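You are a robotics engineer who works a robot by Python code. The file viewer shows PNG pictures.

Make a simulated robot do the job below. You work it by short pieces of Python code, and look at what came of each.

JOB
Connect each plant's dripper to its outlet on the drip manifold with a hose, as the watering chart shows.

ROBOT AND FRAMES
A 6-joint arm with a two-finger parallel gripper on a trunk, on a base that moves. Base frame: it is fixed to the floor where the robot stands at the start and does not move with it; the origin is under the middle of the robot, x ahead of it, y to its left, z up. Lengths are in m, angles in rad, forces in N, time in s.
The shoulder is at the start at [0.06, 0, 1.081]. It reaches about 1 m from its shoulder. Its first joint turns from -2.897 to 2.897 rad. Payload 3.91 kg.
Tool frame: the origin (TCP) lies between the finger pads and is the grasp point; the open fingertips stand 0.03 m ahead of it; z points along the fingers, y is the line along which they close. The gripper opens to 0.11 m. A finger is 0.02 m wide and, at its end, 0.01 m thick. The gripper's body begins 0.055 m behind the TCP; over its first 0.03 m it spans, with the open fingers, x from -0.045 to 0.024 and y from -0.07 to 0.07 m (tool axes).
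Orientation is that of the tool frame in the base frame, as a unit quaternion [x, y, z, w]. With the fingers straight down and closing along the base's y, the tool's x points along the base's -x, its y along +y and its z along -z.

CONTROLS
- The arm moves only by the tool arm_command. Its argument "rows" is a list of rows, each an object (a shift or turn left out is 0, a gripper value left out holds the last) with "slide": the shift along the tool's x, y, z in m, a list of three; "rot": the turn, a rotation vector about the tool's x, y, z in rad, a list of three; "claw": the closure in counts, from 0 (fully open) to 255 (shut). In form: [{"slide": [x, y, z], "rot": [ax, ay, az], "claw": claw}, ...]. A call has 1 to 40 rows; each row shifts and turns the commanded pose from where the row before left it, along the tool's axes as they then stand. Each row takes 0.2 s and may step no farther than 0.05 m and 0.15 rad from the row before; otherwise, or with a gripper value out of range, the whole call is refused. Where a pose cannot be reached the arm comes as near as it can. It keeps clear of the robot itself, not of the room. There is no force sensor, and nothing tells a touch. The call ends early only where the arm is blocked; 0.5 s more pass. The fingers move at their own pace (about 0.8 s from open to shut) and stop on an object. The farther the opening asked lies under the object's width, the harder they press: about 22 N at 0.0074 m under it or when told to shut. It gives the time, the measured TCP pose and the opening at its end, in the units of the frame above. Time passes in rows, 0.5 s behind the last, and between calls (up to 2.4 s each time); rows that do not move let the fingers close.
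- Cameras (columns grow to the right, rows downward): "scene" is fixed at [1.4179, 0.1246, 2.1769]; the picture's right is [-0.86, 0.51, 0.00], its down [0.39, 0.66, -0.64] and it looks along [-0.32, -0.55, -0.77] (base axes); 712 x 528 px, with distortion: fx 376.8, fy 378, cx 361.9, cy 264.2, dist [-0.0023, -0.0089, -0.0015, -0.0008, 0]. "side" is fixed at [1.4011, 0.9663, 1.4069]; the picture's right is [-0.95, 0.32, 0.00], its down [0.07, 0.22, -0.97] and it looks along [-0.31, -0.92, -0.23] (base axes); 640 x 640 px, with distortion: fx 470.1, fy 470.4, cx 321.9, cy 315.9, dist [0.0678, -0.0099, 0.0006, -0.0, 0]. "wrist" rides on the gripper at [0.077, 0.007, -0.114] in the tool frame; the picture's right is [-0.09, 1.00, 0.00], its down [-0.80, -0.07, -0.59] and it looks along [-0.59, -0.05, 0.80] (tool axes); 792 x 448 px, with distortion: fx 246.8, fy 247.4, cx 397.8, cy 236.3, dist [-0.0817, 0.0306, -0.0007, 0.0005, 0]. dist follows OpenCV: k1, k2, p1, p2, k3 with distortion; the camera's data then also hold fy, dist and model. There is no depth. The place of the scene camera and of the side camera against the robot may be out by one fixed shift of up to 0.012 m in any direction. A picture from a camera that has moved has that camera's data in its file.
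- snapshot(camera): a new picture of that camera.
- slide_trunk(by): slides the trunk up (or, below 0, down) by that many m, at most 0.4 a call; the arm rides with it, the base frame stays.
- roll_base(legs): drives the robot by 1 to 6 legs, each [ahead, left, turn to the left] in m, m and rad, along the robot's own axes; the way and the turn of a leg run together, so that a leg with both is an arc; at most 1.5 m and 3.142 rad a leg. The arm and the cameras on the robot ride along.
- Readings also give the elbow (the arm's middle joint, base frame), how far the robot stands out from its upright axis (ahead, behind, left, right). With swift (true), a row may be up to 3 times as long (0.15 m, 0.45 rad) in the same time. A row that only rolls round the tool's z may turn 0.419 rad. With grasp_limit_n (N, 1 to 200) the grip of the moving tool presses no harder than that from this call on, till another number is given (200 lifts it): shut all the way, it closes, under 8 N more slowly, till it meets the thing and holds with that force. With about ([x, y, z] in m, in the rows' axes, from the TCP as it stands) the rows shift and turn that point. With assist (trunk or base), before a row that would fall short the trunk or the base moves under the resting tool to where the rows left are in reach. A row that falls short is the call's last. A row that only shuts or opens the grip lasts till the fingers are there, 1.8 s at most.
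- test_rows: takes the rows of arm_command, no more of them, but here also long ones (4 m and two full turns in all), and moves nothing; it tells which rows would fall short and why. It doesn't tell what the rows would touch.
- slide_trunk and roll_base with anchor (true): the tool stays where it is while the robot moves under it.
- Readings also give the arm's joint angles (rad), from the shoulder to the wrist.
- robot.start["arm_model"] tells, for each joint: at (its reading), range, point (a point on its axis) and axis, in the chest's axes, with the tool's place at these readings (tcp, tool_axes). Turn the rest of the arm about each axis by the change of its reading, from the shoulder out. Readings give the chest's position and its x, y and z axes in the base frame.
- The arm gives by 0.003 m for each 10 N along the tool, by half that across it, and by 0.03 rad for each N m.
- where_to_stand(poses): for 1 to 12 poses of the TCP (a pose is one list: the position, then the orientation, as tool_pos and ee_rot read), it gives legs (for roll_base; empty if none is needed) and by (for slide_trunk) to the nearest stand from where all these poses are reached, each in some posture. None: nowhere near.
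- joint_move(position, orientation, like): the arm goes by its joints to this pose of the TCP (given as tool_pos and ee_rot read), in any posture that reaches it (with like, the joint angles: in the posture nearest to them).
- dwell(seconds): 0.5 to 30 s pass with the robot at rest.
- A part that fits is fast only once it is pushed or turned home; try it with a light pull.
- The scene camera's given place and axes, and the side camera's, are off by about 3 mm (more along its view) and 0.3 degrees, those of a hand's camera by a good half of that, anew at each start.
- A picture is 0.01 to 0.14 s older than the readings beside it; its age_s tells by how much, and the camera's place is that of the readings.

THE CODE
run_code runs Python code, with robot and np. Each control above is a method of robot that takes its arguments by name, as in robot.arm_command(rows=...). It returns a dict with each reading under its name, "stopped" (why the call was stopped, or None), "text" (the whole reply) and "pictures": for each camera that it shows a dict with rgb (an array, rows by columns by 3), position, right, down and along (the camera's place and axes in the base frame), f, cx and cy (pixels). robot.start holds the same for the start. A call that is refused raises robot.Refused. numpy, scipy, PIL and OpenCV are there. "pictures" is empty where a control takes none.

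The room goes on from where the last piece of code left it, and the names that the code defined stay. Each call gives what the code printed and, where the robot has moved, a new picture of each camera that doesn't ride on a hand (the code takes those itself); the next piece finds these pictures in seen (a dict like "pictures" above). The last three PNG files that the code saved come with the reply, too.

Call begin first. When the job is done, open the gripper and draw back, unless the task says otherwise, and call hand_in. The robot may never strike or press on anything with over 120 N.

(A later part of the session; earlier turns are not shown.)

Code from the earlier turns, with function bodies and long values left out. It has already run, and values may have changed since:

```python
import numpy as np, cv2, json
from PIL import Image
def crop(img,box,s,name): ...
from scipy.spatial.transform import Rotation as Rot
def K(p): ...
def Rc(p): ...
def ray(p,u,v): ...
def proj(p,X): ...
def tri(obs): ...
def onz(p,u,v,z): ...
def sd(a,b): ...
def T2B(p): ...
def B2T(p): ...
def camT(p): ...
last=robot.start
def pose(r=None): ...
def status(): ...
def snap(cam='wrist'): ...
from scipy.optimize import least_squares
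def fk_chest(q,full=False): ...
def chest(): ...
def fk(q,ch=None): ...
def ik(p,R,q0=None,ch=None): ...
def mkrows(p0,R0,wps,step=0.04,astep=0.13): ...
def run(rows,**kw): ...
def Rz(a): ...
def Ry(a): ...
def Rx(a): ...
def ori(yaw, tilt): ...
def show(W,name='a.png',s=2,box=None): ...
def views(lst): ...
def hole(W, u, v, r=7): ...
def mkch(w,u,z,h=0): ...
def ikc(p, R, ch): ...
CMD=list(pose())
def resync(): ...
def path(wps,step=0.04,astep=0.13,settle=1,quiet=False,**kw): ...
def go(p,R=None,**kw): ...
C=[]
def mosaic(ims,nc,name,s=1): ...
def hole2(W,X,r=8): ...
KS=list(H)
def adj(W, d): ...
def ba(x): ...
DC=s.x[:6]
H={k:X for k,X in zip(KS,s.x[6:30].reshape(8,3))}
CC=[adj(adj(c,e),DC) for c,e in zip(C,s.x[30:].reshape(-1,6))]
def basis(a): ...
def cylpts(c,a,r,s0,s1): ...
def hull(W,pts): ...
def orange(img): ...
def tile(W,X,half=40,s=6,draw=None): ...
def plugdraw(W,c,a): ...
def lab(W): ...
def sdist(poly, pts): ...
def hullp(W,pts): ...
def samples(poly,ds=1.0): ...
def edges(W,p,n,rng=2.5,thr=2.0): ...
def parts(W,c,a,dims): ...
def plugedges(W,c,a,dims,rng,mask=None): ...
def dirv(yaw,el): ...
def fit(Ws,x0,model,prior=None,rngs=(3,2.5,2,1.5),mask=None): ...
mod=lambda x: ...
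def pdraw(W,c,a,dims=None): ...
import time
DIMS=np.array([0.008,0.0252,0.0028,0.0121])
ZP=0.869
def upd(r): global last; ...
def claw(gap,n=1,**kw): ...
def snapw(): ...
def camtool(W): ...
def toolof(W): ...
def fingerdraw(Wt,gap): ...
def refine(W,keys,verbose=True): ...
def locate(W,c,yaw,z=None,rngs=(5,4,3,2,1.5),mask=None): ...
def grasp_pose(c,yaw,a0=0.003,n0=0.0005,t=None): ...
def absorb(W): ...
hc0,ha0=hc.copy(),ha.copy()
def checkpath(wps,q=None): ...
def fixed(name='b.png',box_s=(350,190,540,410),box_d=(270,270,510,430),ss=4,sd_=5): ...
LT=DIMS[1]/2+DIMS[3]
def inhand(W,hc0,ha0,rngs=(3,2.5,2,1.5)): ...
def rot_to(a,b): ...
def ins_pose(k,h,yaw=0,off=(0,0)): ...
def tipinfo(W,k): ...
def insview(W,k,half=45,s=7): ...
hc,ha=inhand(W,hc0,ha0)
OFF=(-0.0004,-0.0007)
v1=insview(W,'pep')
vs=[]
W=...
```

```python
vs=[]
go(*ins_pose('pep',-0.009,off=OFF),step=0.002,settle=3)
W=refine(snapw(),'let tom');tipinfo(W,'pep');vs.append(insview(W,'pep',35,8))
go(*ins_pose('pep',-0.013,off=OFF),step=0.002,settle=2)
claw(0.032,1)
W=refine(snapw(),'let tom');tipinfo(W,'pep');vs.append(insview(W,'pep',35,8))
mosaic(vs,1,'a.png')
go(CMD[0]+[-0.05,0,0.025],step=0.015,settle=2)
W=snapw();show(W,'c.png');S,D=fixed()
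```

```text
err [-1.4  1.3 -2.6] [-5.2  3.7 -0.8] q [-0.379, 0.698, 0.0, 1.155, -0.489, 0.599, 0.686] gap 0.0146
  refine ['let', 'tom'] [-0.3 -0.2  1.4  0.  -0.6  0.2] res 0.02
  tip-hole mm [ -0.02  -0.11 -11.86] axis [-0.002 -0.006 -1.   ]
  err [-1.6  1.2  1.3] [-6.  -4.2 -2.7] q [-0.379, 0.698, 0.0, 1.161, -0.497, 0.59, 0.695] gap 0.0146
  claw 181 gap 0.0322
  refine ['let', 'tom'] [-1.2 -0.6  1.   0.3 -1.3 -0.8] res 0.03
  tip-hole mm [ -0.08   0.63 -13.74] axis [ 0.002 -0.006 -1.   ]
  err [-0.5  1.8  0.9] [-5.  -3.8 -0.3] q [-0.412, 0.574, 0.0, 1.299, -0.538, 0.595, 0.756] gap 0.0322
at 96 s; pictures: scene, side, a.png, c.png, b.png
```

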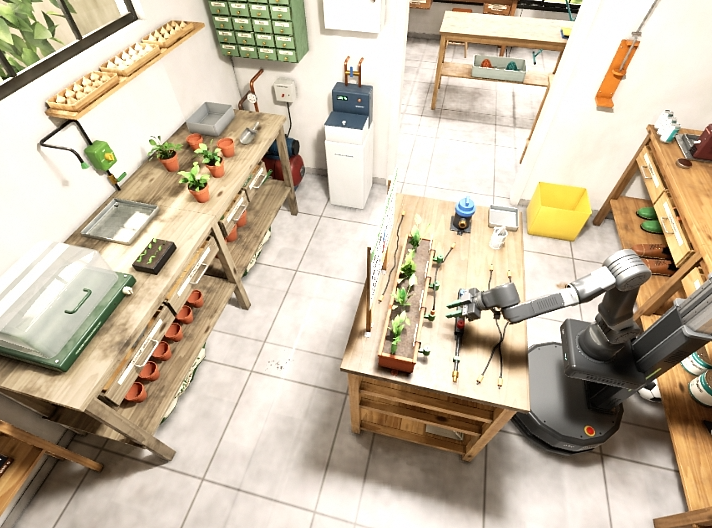

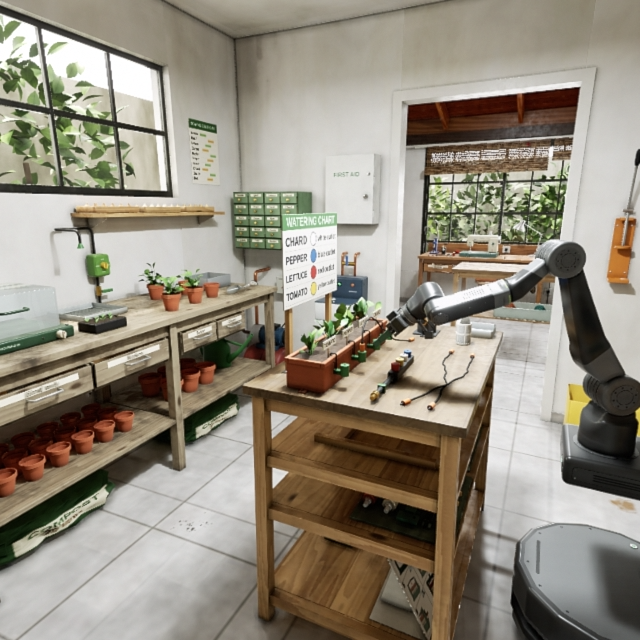

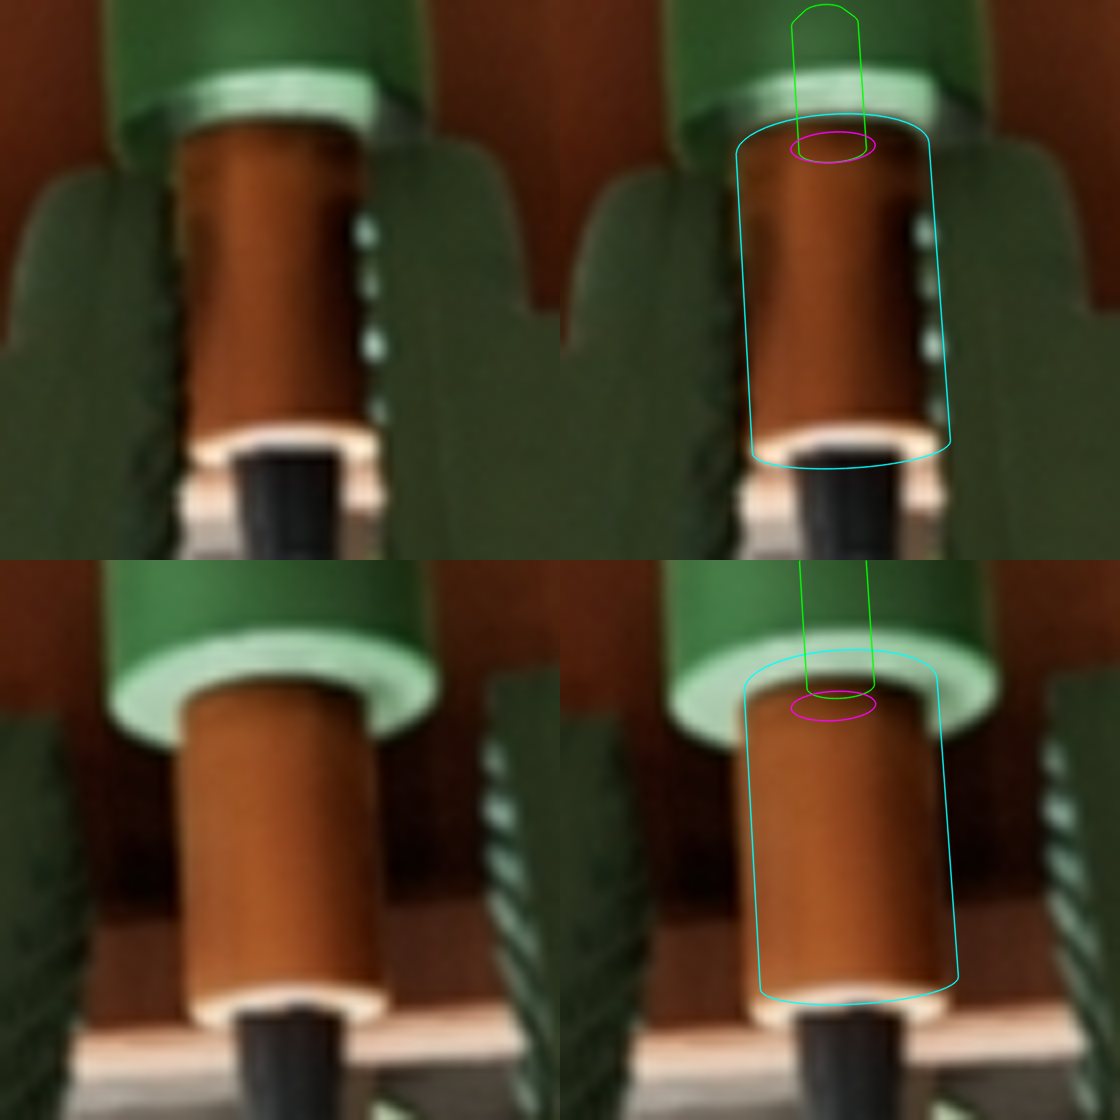

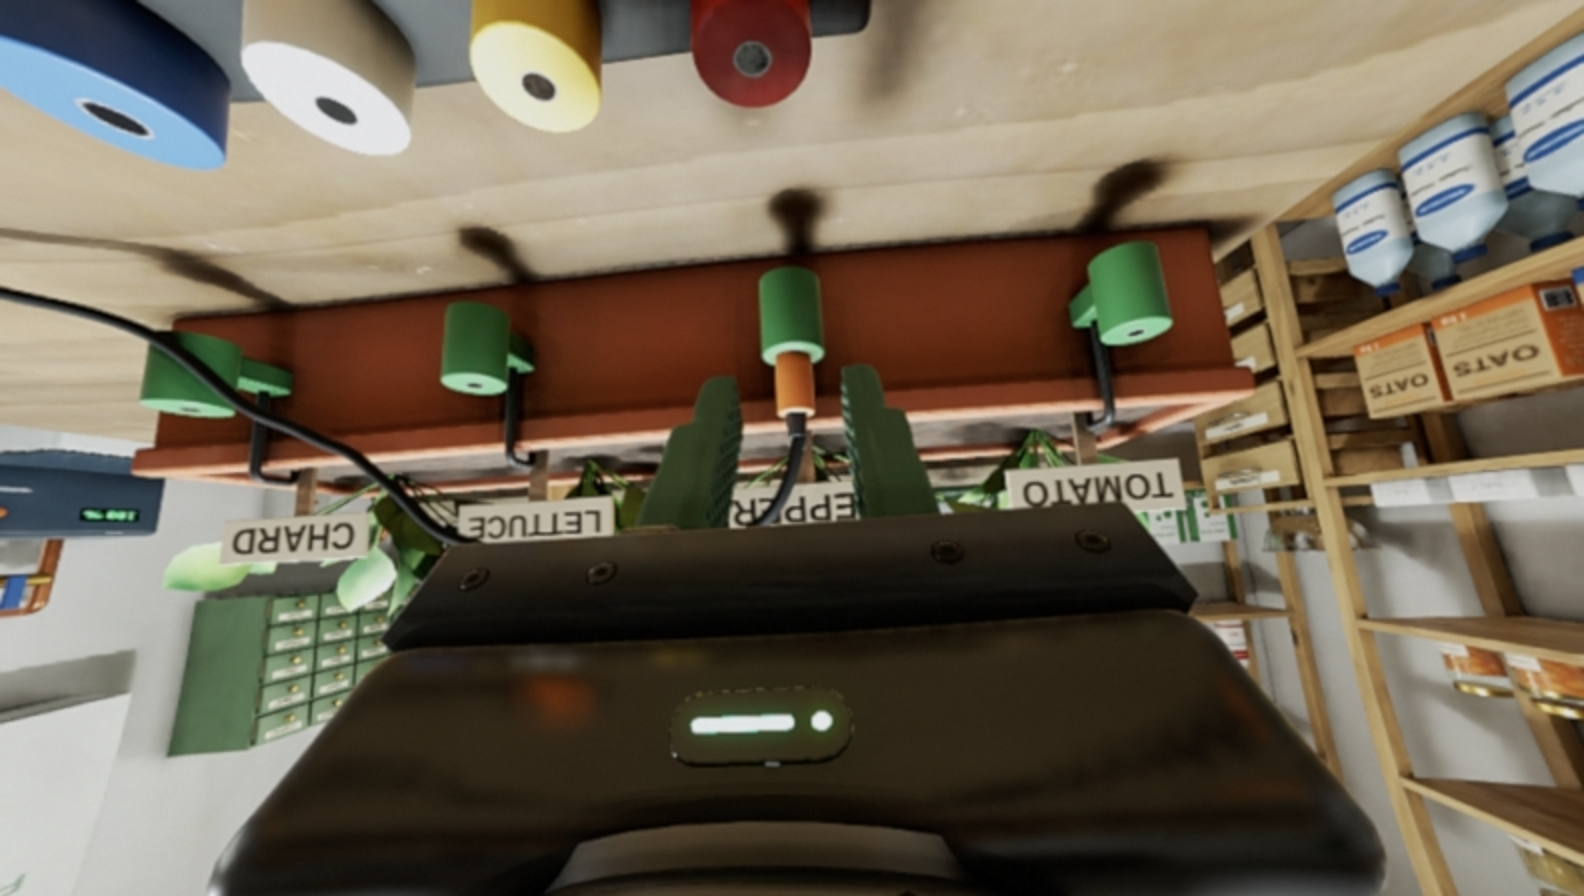

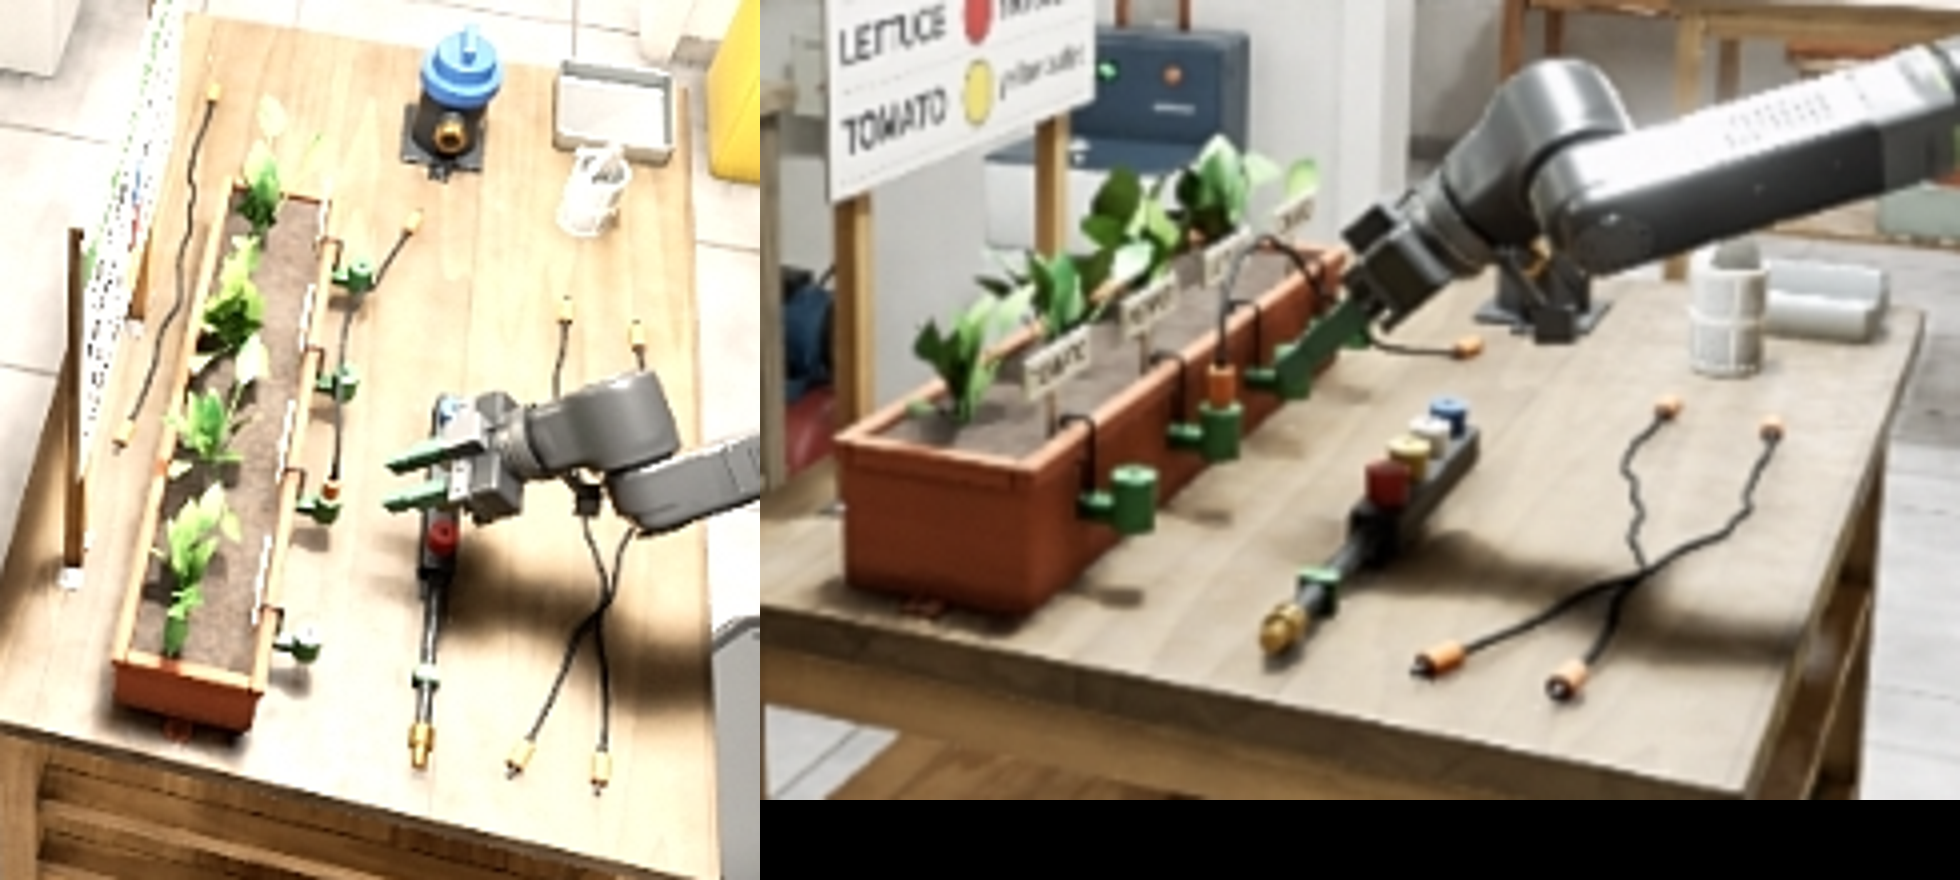

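```python
OUT=['blue','wh','yel','red'];DRP=['cha','let','pep','tom']
UP=np.array([0,0,1.])
SD={'o':[0.0135,0.022],'d':[0.013,0.03]}
filled={'pep'}
def sockpoly(W,k,sd=None):
    r,h=sd if sd is not None else SD['o' if k in OUT else 'd']
    return hullp(W,cylpts(H[k],UP,r,-h,0))
def gripmask(W,p,gap=None,held=False):
    Wt=camtool(W);gap=last['finger_gap'] if gap is None else gap
    k=(p[:,0]>4)&(p[:,0]<787)&(p[:,1]>3)&(p[:,1]<272-(p[:,0]-230)*0.065-4)
    for sg in(-1,1):
        y=sg*gap/2
        pts=[[x,y+sg*t,z] for x in(-.01,.01) for t,z in((0,.03),(.01,.03),(0,-.05),(.022,0),(.025,-.05))]
        k&=sdist(hullp(Wt,pts),p)>2
    if held: k&=sdist(hullp(Wt,cylpts(hc,ha,.008,-.05,DIMS[1]/2)),p)>2;k&=sdist(hullp(Wt,cylpts(hc,ha,.003,0,LT)),p)>2
    return k
def infront(W,X):
    c=Rc(W)@(X-W['position']);return c[2]>0.04 and abs(c[0]/c[2])<1.55 and abs(c[1]/c[2])<1.0
def sockedges(W,keys,rng,gap=None,held=False):
    E={}
    for k in keys:
        if not infront(W,H[k]): continue
        p,n=samples(sockpoly(W,k),1.5);m=gripmask(W,p,gap,held)
        for j in filled:
            if infront(W,H[j]): m&=sdist(hullp(W,cylpts(H[j],UP,.008,0,.036)),p)>2
        if m.sum()<8: continue
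        e,ok=edges(W,p[m],n[m],rng)
        if ok.sum()>5:E[k]=e[ok]
    return E
for t,keys,idx in(('o',OUT,(0,7,10,11)),('d',DRP,(1,2,3,4,12))):
    for rng in(4,3,2,1.5):
        EE=[(i,sockedges(CC[i],keys,rng,0.11)) for i in idx]
        f=lambda x:np.concatenate([sdist(sockpoly(CC[i],k,x),e) for i,E in EE for k,e in E.items()])/0.3
        s_=least_squares(f,SD[t],loss='cauchy',x_scale=.001);SD[t]=list(s_.x)
    print(t,SD[t],np.median(np.abs(s_.fun))*.3)
def refine2(W,held=False,gap=None,keys=KS,verbose=True):
    e=np.zeros(6)
    for rng in(4,2.5,1.5):
        E=sockedges(adj(W,e),keys,rng,gap,held)
        if not E:
            print('  no sockets');return W
        def f(e):
            c=adj(W,e);return np.r_[np.concatenate([sdist(sockpoly(c,k),p) for k,p in E.items()])/0.35,3*e/[.0008,.0008,.0008,.002,.002,.002]]
        def rho(z):
            r=np.array([np.log1p(z),1/(1+z),-1/(1+z)**2]);r[0,-6:]=z[-6:];r[1,-6:]=1;r[2,-6:]=0;return r
        s=least_squares(f,e,x_scale=0.001,loss=rho,max_nfev=15);e=s.x
    if verbose: print('  refine2',{k:len(v) for k,v in E.items()},np.round(e*1000,1),'med',round(float(np.median(np.abs(s.fun[:-6])))*.35,2))
    return adj(W,e)
t0=time.time()
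A=refine2(W);B=refine(W,'let tom wh yel red');print(toolof(A)[0],toolof(B)[0],CMD[0],time.time()-t0)
filled=set()
for i in(3,10,11,12):
    A_=refine2(adj(C[i],DC),gap=0.11);print((toolof(A_)[0]-toolof(CC[i])[0])*1000)
filled={'pep'}
def overlay(W,name='a.png',extra=[]):
    im=cv2.resize(W['rgb'],None,fx=2,fy=2,interpolation=cv2.INTER_CUBIC)
    for poly,col in [(sockpoly(W,k),(255,0,255)) for k in KS if infront(W,H[k])]+extra:
        cv2.polylines(im,[np.round(((poly+.5)*2-.5)*16).astype(np.int32)],True,col,1,cv2.LINE_AA,4)
    Image.fromarray(im[:620]).save(name)
overlay(A)
```

```text
o [np.float64(0.013213170606685908), np.float64(0.022472880472572555)] 0.27731276906076374
d [np.float64(0.013396003281221106), np.float64(0.03532512747985402)] 0.29260293190657194
  refine2 {'blue': 142, 'wh': 135, 'yel': 110, 'red': 91, 'cha': 109, 'let': 96, 'pep': 81, 'tom': 104} [ 0.5 -0.1  0.6  3.4  1.8  1.9] med 0.25
  refine ['let', 'tom', 'wh', 'yel', 'red'] [-0.4 -1.6  0.5 -1.6  5.1  1.3] res 3.21
[0.7856 0.2615 0.9913] [0.7853 0.2611 0.9905] [0.785  0.2598 0.9906] 1.8049688339233398
  refine2 {'blue': 71, 'wh': 55, 'cha': 87, 'let': 82, 'pep': 85, 'tom': 94} [-0.6  0.6 -0.7  0.6 -0.1  0.1] med 0.23
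[-0.183  -0.1829  0.2082]
  refine2 {'blue': 82, 'wh': 83, 'yel': 86, 'red': 89, 'let': 49, 'pep': 37, 'tom': 86} [-0.   0.4  0.4 -0.5  0.1 -0.6] med 0.22
[-0.0245  0.0759  0.2957]
  refine2 {'blue': 106, 'wh': 108, 'yel': 114, 'red': 121, 'cha': 73, 'let': 75, 'pep': 49, 'tom': 94} [ 0.  -0.1 -0.2  2.5  2.7 -0.1] med 0.23
[0.3321 0.0146 0.2299]
  refine2 {'cha': 111, 'let': 111, 'pep': 124, 'tom': 136} [ 1.   0.1  0.8 -0.2  1.2  1.4] med 0.21
[-0.2325  0.06    0.2411]
at 96 s; pictures: a.png
```

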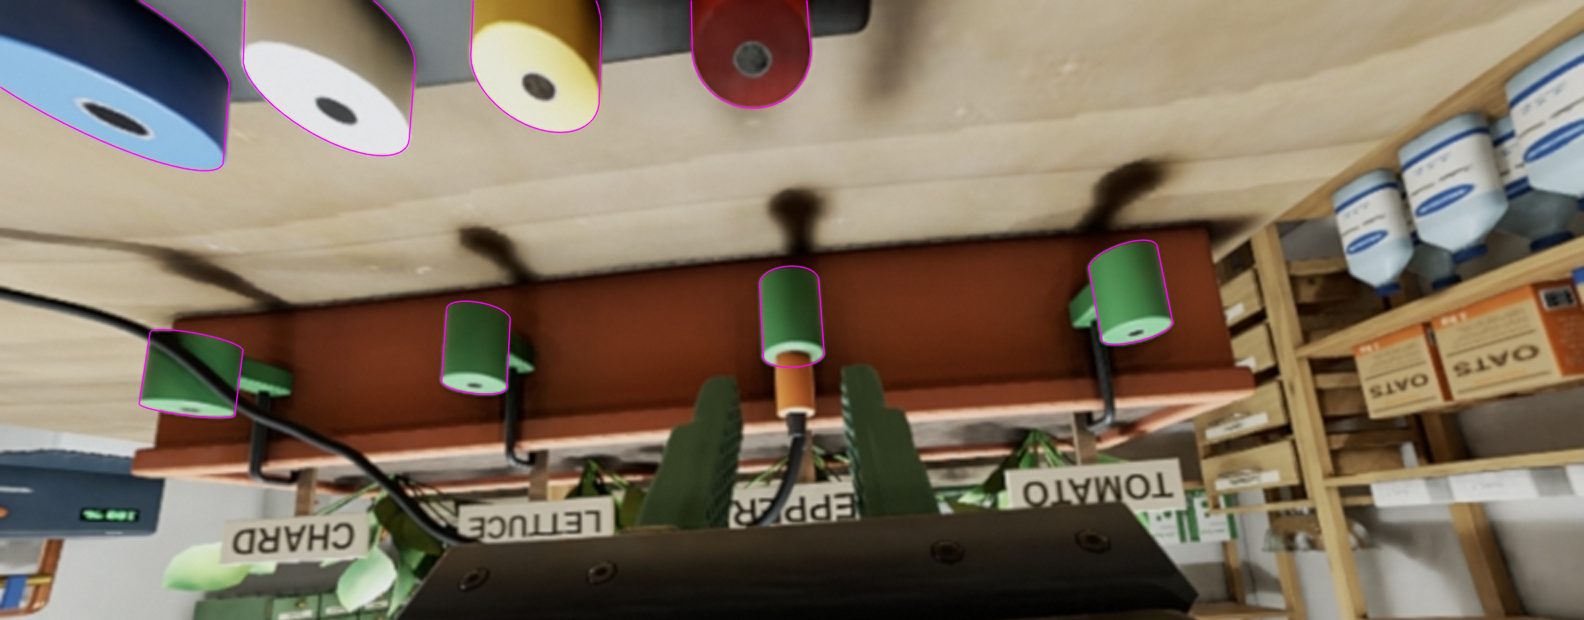

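```python
p,R=grasp_pose([0.545,-0.07,ZP],-90)
wps=[([0.68,0.22,1.04],ori(0,20)),([0.60,0.05,1.04],ori(50,-15)),(p+[0,0,0.06],R)]
checkpath(wps+[(p,R)])
path(wps,settle=2)
W=snapw();show(W,'a.png')
def blobs(W,z=None,minarea=25):
    f=W['rgb'].astype(float);hsv=cv2.cvtColor(W['rgb'],cv2.COLOR_RGB2HSV)
    m=((hsv[...,0]>=8)&(hsv[...,0]<=20)&(hsv[...,1]>95)&(hsv[...,2]>90)).astype(np.uint8)
    m=cv2.morphologyEx(m,cv2.MORPH_CLOSE,np.ones((7,7)))
    n,l,st,ce=cv2.connectedComponentsWithStats(m)
    return [(onz(W,*ce[i],z or ZP),st[i,4]) for i in range(1,n) if minarea<st[i,4]<2500]
print([b for b in blobs(W) if np.linalg.norm(b[0][:2]-[0.545,-0.07])<0.12])
```

```text
chk [0.68 0.22 1.04] [-0.38  0.43  0.    1.17 -0.13  1.22  0.4 ] err 0.0 j6 0.67 1.22
  chk [0.6  0.05 1.04] [-0.11  0.45  0.    1.13 -0.18  1.75 -0.78] err 0.0 j6 1.3 1.75
  chk [ 0.545 -0.052  0.951] [-0.09  0.37  0.    1.76 -0.84  1.24 -1.1 ] err 0.0 j6 1.24 1.7
  chk [ 0.545 -0.052  0.891] [-0.08  0.46  0.    1.85 -0.9   1.12 -0.96] err 0.0 j6 1.12 1.23
  err [-1.1  2.6  1.5] [-4.4  1.6 -9. ] q [-0.094, 0.368, 0.0, 1.766, -0.84, 1.248, -1.087] gap 0.0322
[(array([ 0.6194, -0.0785,  0.869 ]), np.int32(227)), (array([ 0.5464, -0.0612,  0.869 ]), np.int32(582))]
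at 101 s; pictures: scene, side, a.png
```

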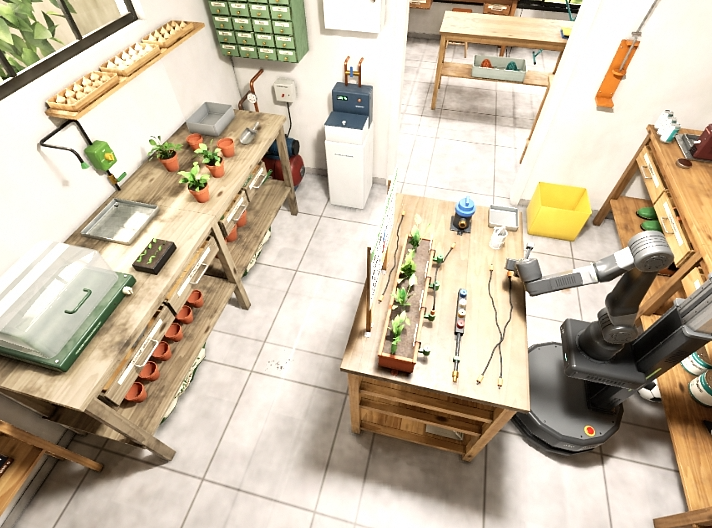

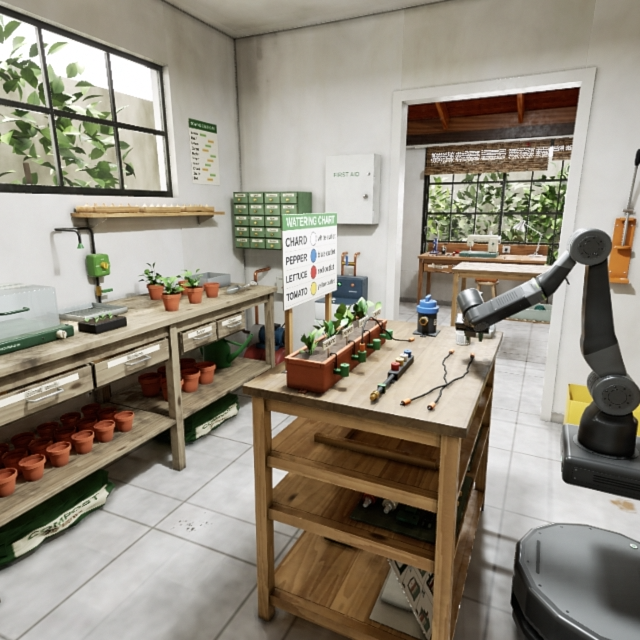

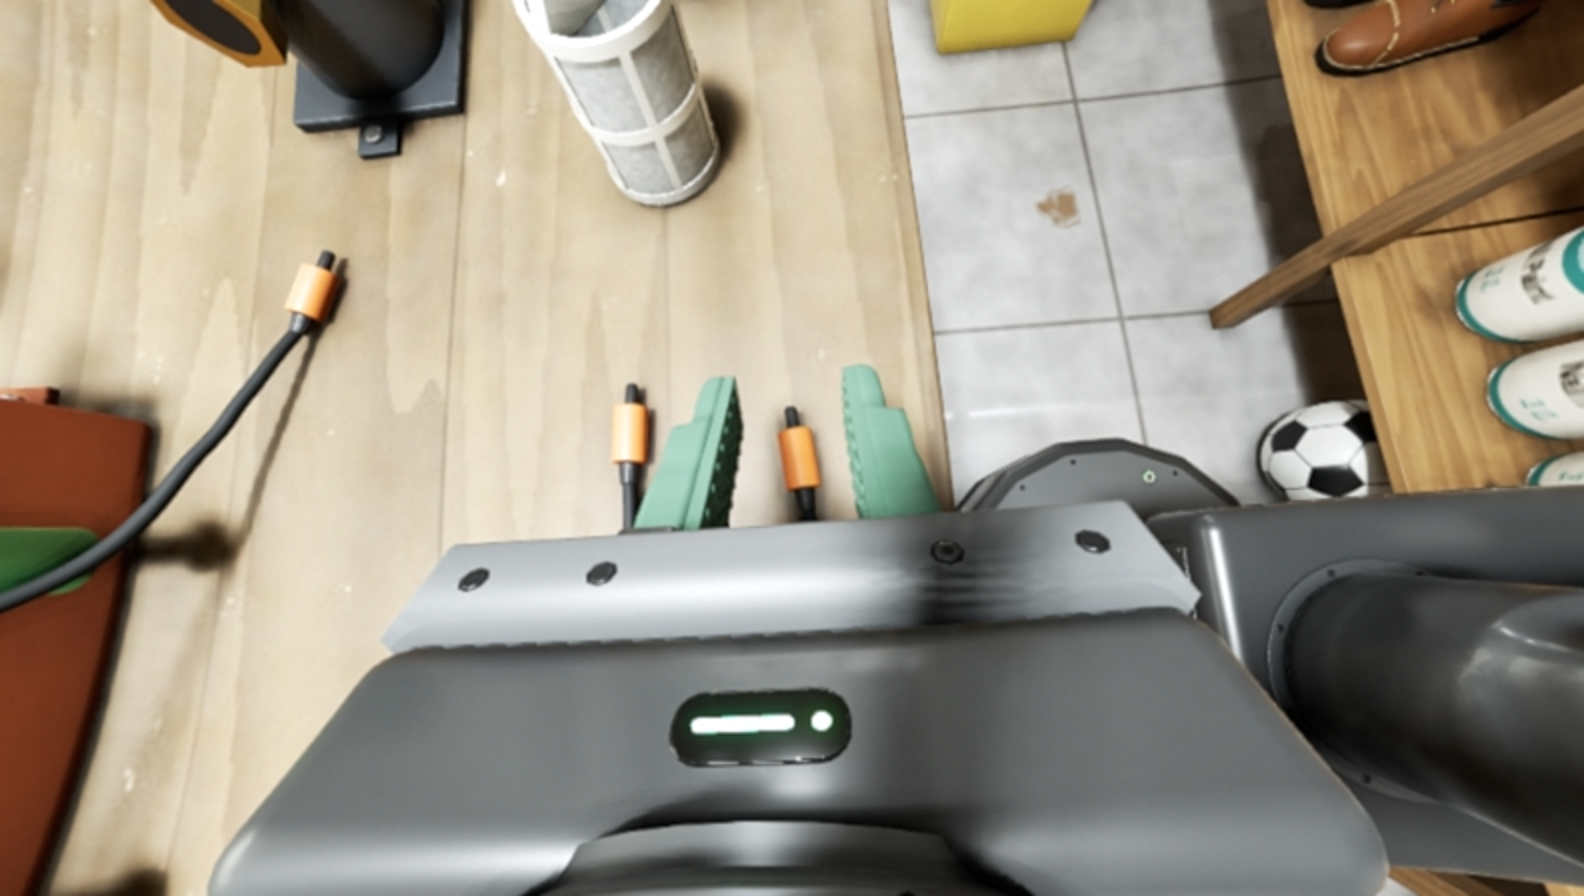

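```python
def locfree(Ws,c,yaw,el=0,freeel=False,rngs=(3,2,1.5),mask=None):
    mod=lambda x:(x[:3],dirv(x[3]*30,x[4]*30),DIMS)
    pr=(lambda x:np.array([(x[4]*30-np.radians(el))/(0.5 if freeel else 0.001)]))
    x,e,E=fit(Ws,np.r_[c,np.radians(yaw)/30,np.radians(el)/30],mod,pr,rngs,mask)
    print('  free',x[:3],'yaw',round(np.degrees(x[3]*30),1),'el',round(np.degrees(x[4]*30),1),'rms',round(e,2));return x[:3],np.degrees(x[3]*30),np.degrees(x[4]*30)
def pick(W,c,yaw,usesock=False):
    global hc0,ha0,hc,ha
    c,yaw=locate(W,c,yaw);locfree([W],c,yaw);tl=[tile(W,c,40,5,pdraw(W,c,dirv(np.radians(yaw),0)))]
    errs=[toolof(W)[0]-W['cmd'][0]]
    p,R=grasp_pose(c,yaw)
    go(p+[0,0,0.015],R,step=0.015,settle=2)
    W=snapw()
    if usesock:W=refine2(W)
    errs.append(toolof(W)[0]-W['cmd'][0])
    c,yaw=locate(W,c,yaw,rngs=(4,3,2,1.5));locfree([W],c,yaw);tl.append(tile(W,c,40,5,pdraw(W,c,dirv(np.radians(yaw),0))))
    absorb(W);CMD[0][2]+=(np.mean(errs,0)-errs[-1])[2]*(0 if usesock else 1)
    p,R=grasp_pose(c,yaw)
    go(p,R,step=0.006,settle=2)
    W=snapw()
    if usesock:W=refine2(W)
    else:
        W=dict(W);W['position']=W['position']+[0,0,0.6*(CMD[0]-toolof(W)[0])[2]]
    c,yaw=locate(W,c,yaw,rngs=(4,3,2,1.5));locfree([W],c,yaw);tl.append(tile(W,c,40,5,pdraw(W,c,dirv(np.radians(yaw),0))))
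    tp,tR=toolof(W);hc0=tR.T@(c-tp);ha0=tR.T@dirv(np.radians(yaw),0);print('  in hand',hc0,ha0)
    if abs(hc0[1])>0.004 or np.linalg.norm(hc0-[-0.002,0,0.028])>0.005: mosaic(tl,4,'a.png');raise RuntimeError('off')
    claw(0.0,2)
    go(CMD[0]+[0,0,0.04],step=0.015,settle=1)
    W=snapw();hc,ha=inhand(W,hc0,ha0)
    tl.append(tile(camtool(W),hc,40,5,pdraw(camtool(W),hc,ha)));mosaic(tl,4,'a.png');return W
W=pick(W,[0.5464,-0.0612,ZP],-86)
```

```text
plug [ 0.5466 -0.0606  0.869 ] yaw -84.5 rms 0.32
  free [ 0.5469 -0.0622  0.8622] yaw -84.6 el -0.0 rms 0.2
  err [-1.7  1.9  0.5] [-2.6  3.5 -6.5] q [-0.108, 0.41, 0.0, 1.876, -0.918, 1.101, -1.012] gap 0.0322
  plug [ 0.5455 -0.0612  0.869 ] yaw -85.0 rms 0.25
  free [ 0.5458 -0.0625  0.8657] yaw -85.0 el -0.0 rms 0.23
  err [ 0.4 -0.1  0.5] [ 0.5 -6.4  2.8] q [-0.098, 0.436, 0.0, 1.899, -0.946, 1.059, -0.967] gap 0.0322
  plug [ 0.5448 -0.0619  0.869 ] yaw -84.9 rms 0.34
  free [ 0.5451 -0.0632  0.8656] yaw -84.9 el -0.0 rms 0.25
  in hand [-0.0019  0.0008  0.0286] [0.7073 0.0018 0.7067]
  claw 255 gap 0.0147
  err [ 0.6  1.3 -0. ] [ 0.7 -3.7  4.5] q [-0.105, 0.372, 0.0, 1.84, -0.89, 1.14, -1.075] gap 0.0
  inhand [-4.1  3.2 26.4] shift [-3.03  3.16] rms 0.18
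at 106 s; pictures: scene, side, a.png
```

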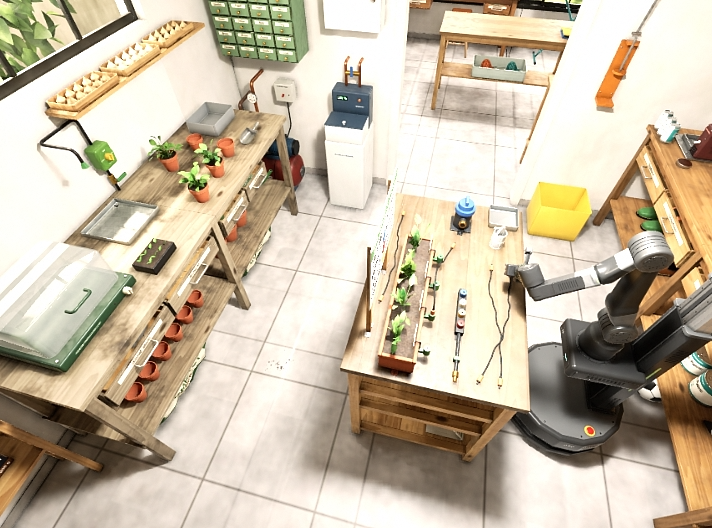

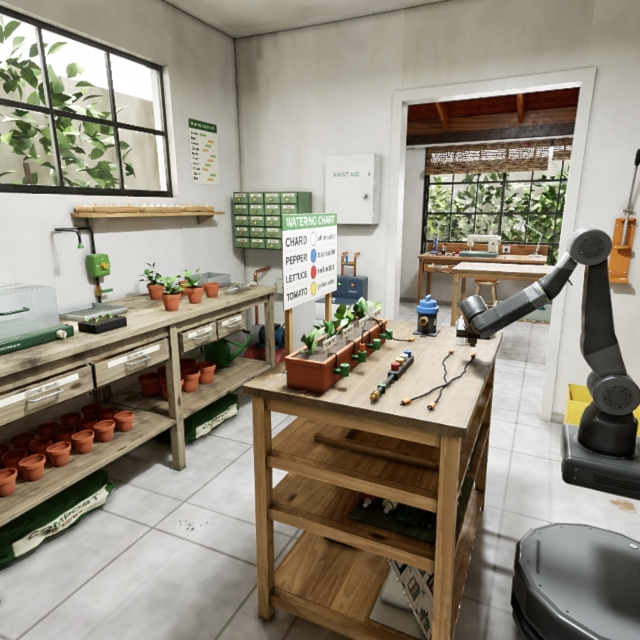

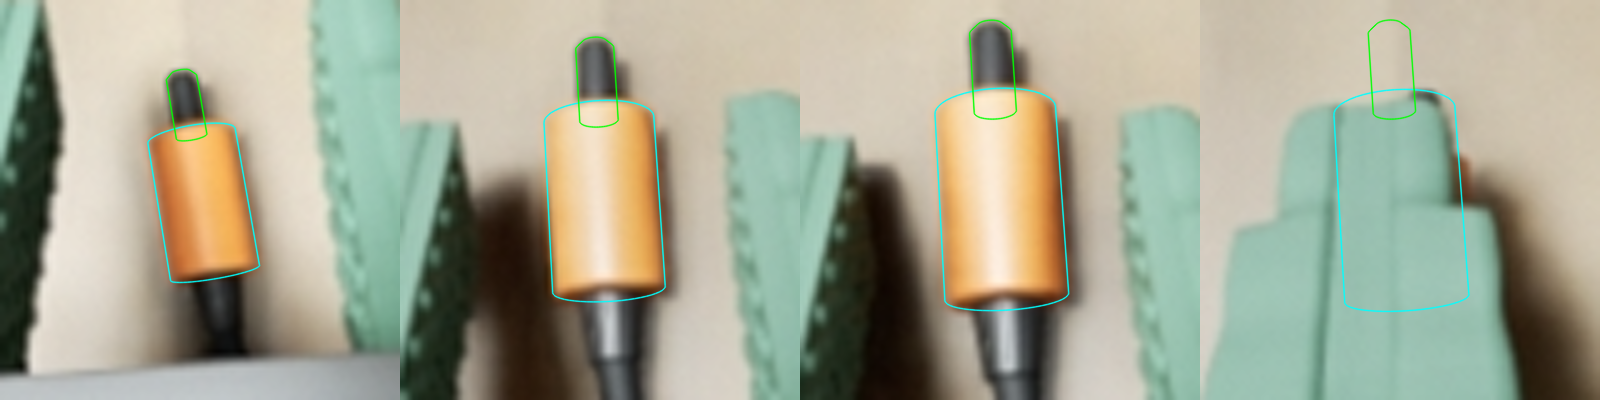

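```python
def ortho(W,w0,w1,u0,u1,z,res=0.0007):
    ww,uu=np.meshgrid(np.arange(w0,w1,res),np.arange(u0,u1,res));uv=proj(W,np.c_[ww.ravel(),uu.ravel(),np.full(ww.size,z)]).reshape(*ww.shape,2).astype(np.float32)
    return cv2.remap(W['rgb'],uv[...,0],uv[...,1],cv2.INTER_CUBIC)
def hp(im):
    g=np.log(im.astype(np.float32).mean(2)+5);h=cv2.GaussianBlur(g,(0,0),1.2)-cv2.GaussianBlur(g,(0,0),5);return np.clip(h,-.03,.03)[8:-8,8:-8]
for box,prs in(((0.77,0.81,0.0,0.08),[(0,2),(1,10),(0,11),(2,11),(1,11)]),((0.665,0.71,0.16,0.25),[(0,10),(7,10),(0,11),(7,11),(6,11),(8,11)])):
    for i,j in prs:
        zs=np.arange(0.85,0.87,0.0005);sc=[np.corrcoef(hp(ortho(CC[i],*box,z)).ravel(),hp(ortho(CC[j],*box,z)).ravel())[0,1] for z in zs]
        print(box,i,j,round(zs[np.argmax(sc)],4),round(max(sc),2),round(min(sc),2))
claw(0.034)
W=snapw();show(W,'a.png',5,(300,140,500,280))
```

```text
(0.77, 0.81, 0.0, 0.08) 0 2 0.85 0.17 -0.19
(0.77, 0.81, 0.0, 0.08) 1 10 0.87 0.26 -0.21
(0.77, 0.81, 0.0, 0.08) 0 11 0.8675 0.26 -0.02
(0.77, 0.81, 0.0, 0.08) 2 11 0.85 -0.03 -0.15
(0.77, 0.81, 0.0, 0.08) 1 11 0.87 0.13 -0.17
(0.665, 0.71, 0.16, 0.25) 0 10 0.8615 0.15 -0.22
(0.665, 0.71, 0.16, 0.25) 7 10 0.8625 0.12 -0.17
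(0.665, 0.71, 0.16, 0.25) 0 11 0.863 0.19 -0.11
(0.665, 0.71, 0.16, 0.25) 7 11 0.8645 0.17 -0.06
(0.665, 0.71, 0.16, 0.25) 6 11 0.858 0.32 -0.31
(0.665, 0.71, 0.16, 0.25) 8 11 0.851 0.14 -0.13
  claw 176 gap 0.0338
at 107 s; pictures: scene, side, a.png
```

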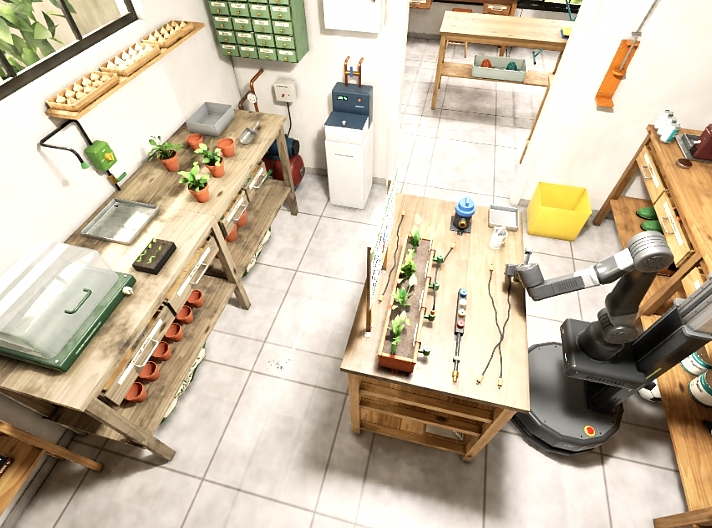

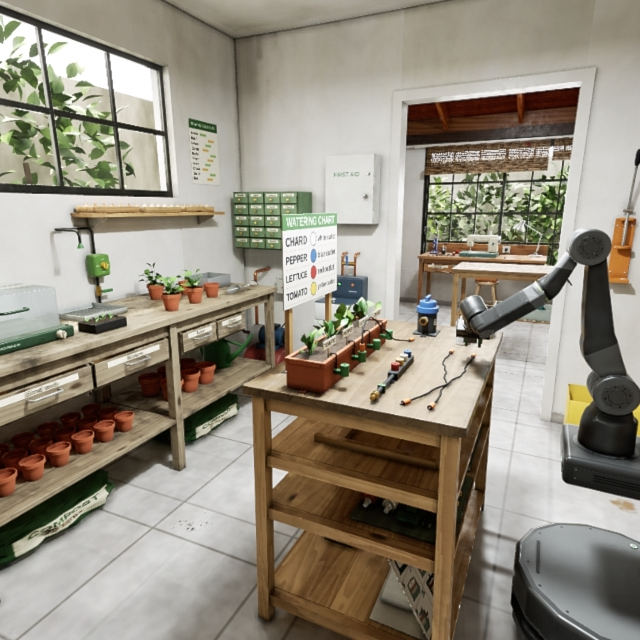

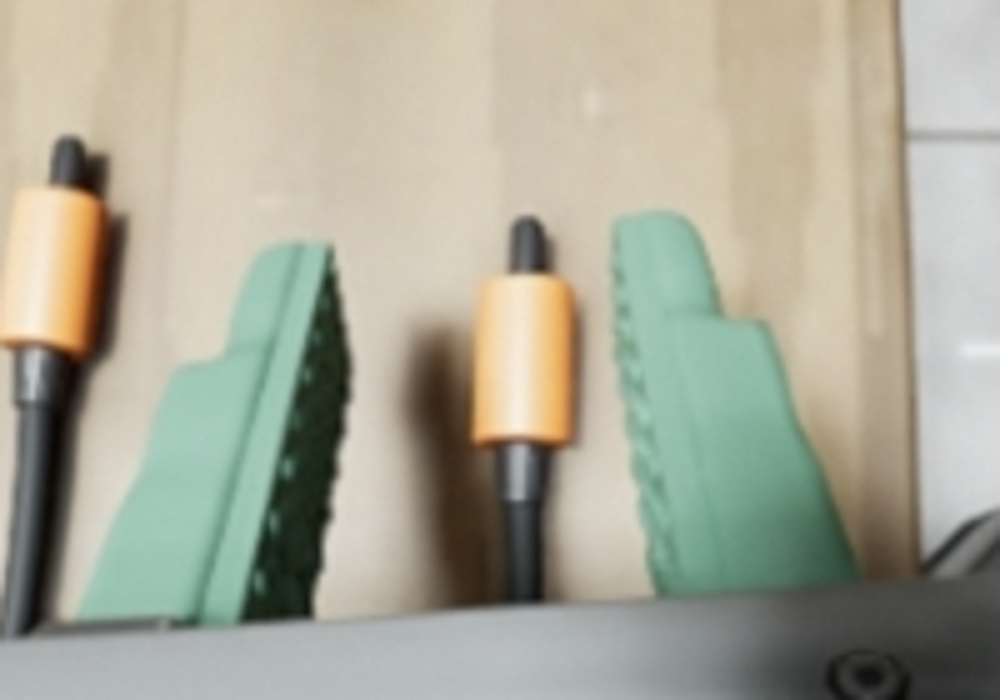

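```python
b=min(blobs(W),key=lambda b:np.linalg.norm(b[0][:2]-[0.54,-0.06]))[0];print(b)
c,yaw=locate(W,b,-90);locfree([W],c,yaw)
p,R=grasp_pose(c,yaw)
go(p+[0,0,0.004],R,step=0.01,settle=2)
TW=[]
for dz in(0.002,0,-0.0015,-0.003,-0.0045,-0.006,-0.0075):
    go(p+[0,0,dz],R,settle=2,quiet=True);W=snapw();TW.append(W)
    pp,RR=pose();f,Rf,_=fk(last['joint angles'])
    tipz=lambda p,R:(p+R@[-0.01,0,0.03])[2]
    print(dz,'cmd corner',round(tipz(*CMD),4),'read',round(tipz(pp,RR),4),'fk',round(tipz(f,Rf),4),np.round(Rot.from_matrix(RR@CMD[1].T).as_rotvec()*1000,1),last['joint angles'])
    if tipz(pp,RR)-tipz(*CMD)>0.0035: break
go(p+[0,0,0.003],R,settle=2)
mosaic([tile(camtool(w),[0,0,0.028],45,4) for w in TW],4,'a.png')
```

```text
[ 0.5418 -0.0624  0.869 ]
  plug [ 0.5422 -0.064   0.869 ] yaw -91.0 rms 0.27
  free [ 0.5424 -0.0649  0.8663] yaw -90.9 el -0.0 rms 0.25
  err [ 0.7  0.9 -0.5] [-1.1 -6.  -1.7] q [-0.096, 0.454, 0.0, 1.847, -0.883, 1.143, -0.944] gap 0.0338
0.002 cmd corner 0.8644 read 0.8652 fk 0.8654 [-1.1 -6.  -1.7] [-0.096, 0.456, 0.0, 1.85, -0.885, 1.138, -0.939]
0 cmd corner 0.8624 read 0.8612 fk 0.8629 [-1.1 -6.  -1.7] [-0.096, 0.461, 0.0, 1.852, -0.887, 1.134, -0.934]
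-0.0015 cmd corner 0.8609 read 0.8613 fk 0.8622 [-1.1 -6.  -1.7] [-0.096, 0.461, 0.0, 1.855, -0.888, 1.133, -0.93]
-0.003 cmd corner 0.8594 read 0.8612 fk 0.861 [-0.8 -5.3  0. ] [-0.096, 0.463, 0.0, 1.857, -0.89, 1.131, -0.929]
-0.0045 cmd corner 0.8579 read 0.8611 fk 0.8604 [-5.8 -1.1 -0.9] [-0.098, 0.468, 0.0, 1.855, -0.892, 1.134, -0.927]
-0.006 cmd corner 0.8564 read 0.8611 fk 0.8613 [-13.1   0.1   0.4] [-0.099, 0.469, 0.0, 1.855, -0.897, 1.138, -0.922]
  err [-0.2 -0.3 -1.7] [ 0.9 -6.   0.3] q [-0.098, 0.456, 0.0, 1.848, -0.885, 1.141, -0.939] gap 0.034
at 113 s; pictures: scene, side, a.png
```

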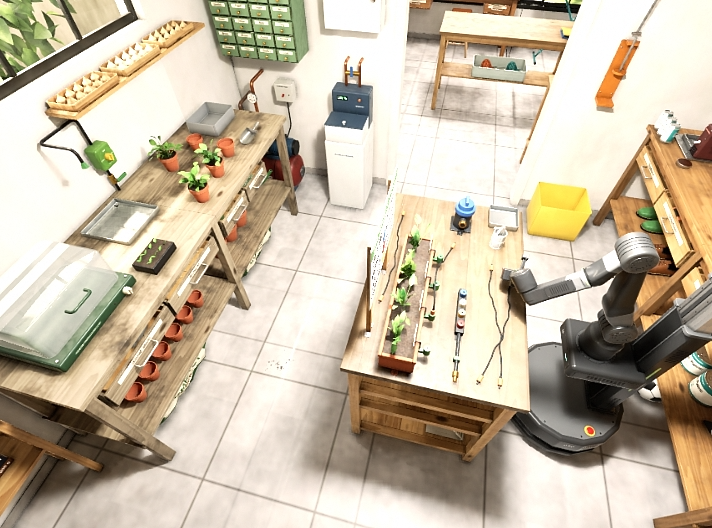

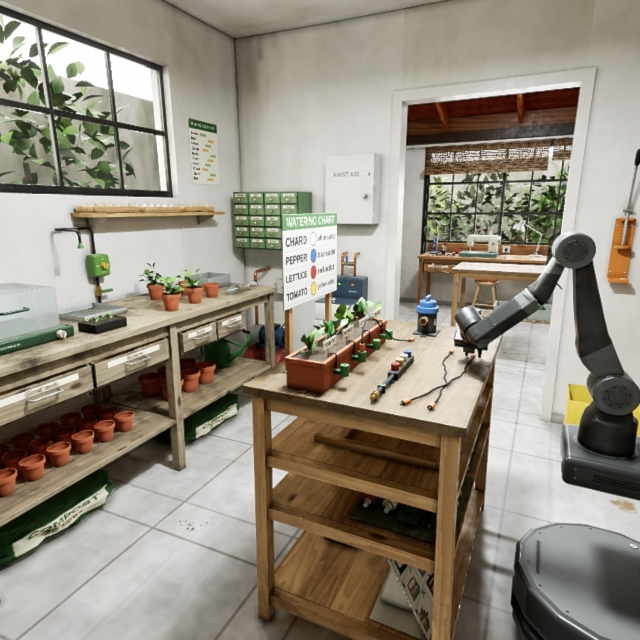

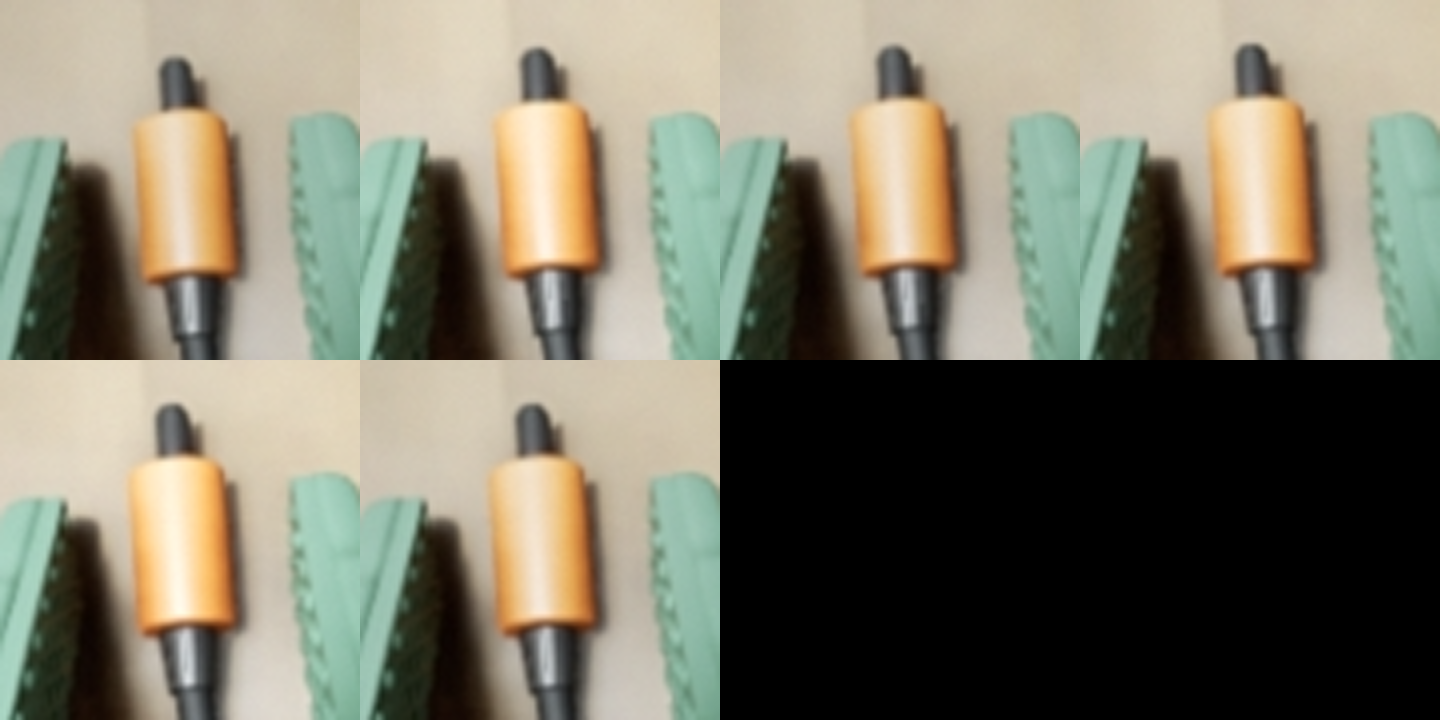

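```python
p,R=grasp_pose(c,yaw,a0=0.0025,n0=-0.002)
go(p,R,step=0.003,settle=2)
W=snapw();W['position']=W['position']+[0,0,0.861-(lambda p,R:(p+R@[-0.01,0,0.03])[2])(*toolof(W))]
c,yaw=locate(W,c,yaw,rngs=(4,3,2,1.5));locfree([W],c,yaw)
tp,tR=toolof(W);hc0=tR.T@(c-tp);ha0=tR.T@dirv(np.radians(yaw),0);print('  in hand',hc0,ha0)
tl=[tile(camtool(W),hc0,40,5,pdraw(camtool(W),hc0,ha0))]
claw(0.0,2)
for dz in(0,0.004,0.008,0.012,0.016):
    if dz: go(CMD[0]+[0,0,dz],step=0.004,settle=1)
    W=snapw();tl.append(tile(camtool(W),hc0,40,5,pdraw(camtool(W),hc0,ha0)))
    if last['finger_gap']<0.01: break
mosaic(tl,3,'a.png')
```

```text
err [-0.1  0.4  0.3] [-0.8 -5.3  0. ] q [-0.098, 0.464, 0.0, 1.854, -0.888, 1.131, -0.929] gap 0.034
  plug [ 0.5424 -0.0647  0.869 ] yaw -90.5 rms 0.32
  free [ 0.5426 -0.0659  0.866 ] yaw -90.5 el -0.0 rms 0.25
  in hand [-0.0006  0.0004  0.0281] [ 0.708  -0.008   0.7063]
  claw 255 gap 0.0142
  err [ 0.5 -0.1 -0.6] [-0.8 -5.3  0. ] q [-0.098, 0.457, 0.0, 1.848, -0.883, 1.14, -0.937] gap 0.0142
  err [ 1.9  1.5 -0.2] [ 1.6 -4.3 -0.4] q [-0.101, 0.445, 0.0, 1.838, -0.874, 1.155, -0.956] gap 0.0142
  err [-0.3 -0.8  0.9] [ 1.6 -4.3 -0.4] q [-0.101, 0.424, 0.0, 1.824, -0.862, 1.178, -0.986] gap 0.0142
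  err [-1.3  1.1 -0.9] [ 0.9 -6.   0.3] q [-0.103, 0.4, 0.0, 1.803, -0.848, 1.21, -1.021] gap 0.0142
at 120 s; pictures: scene, side, a.png
```

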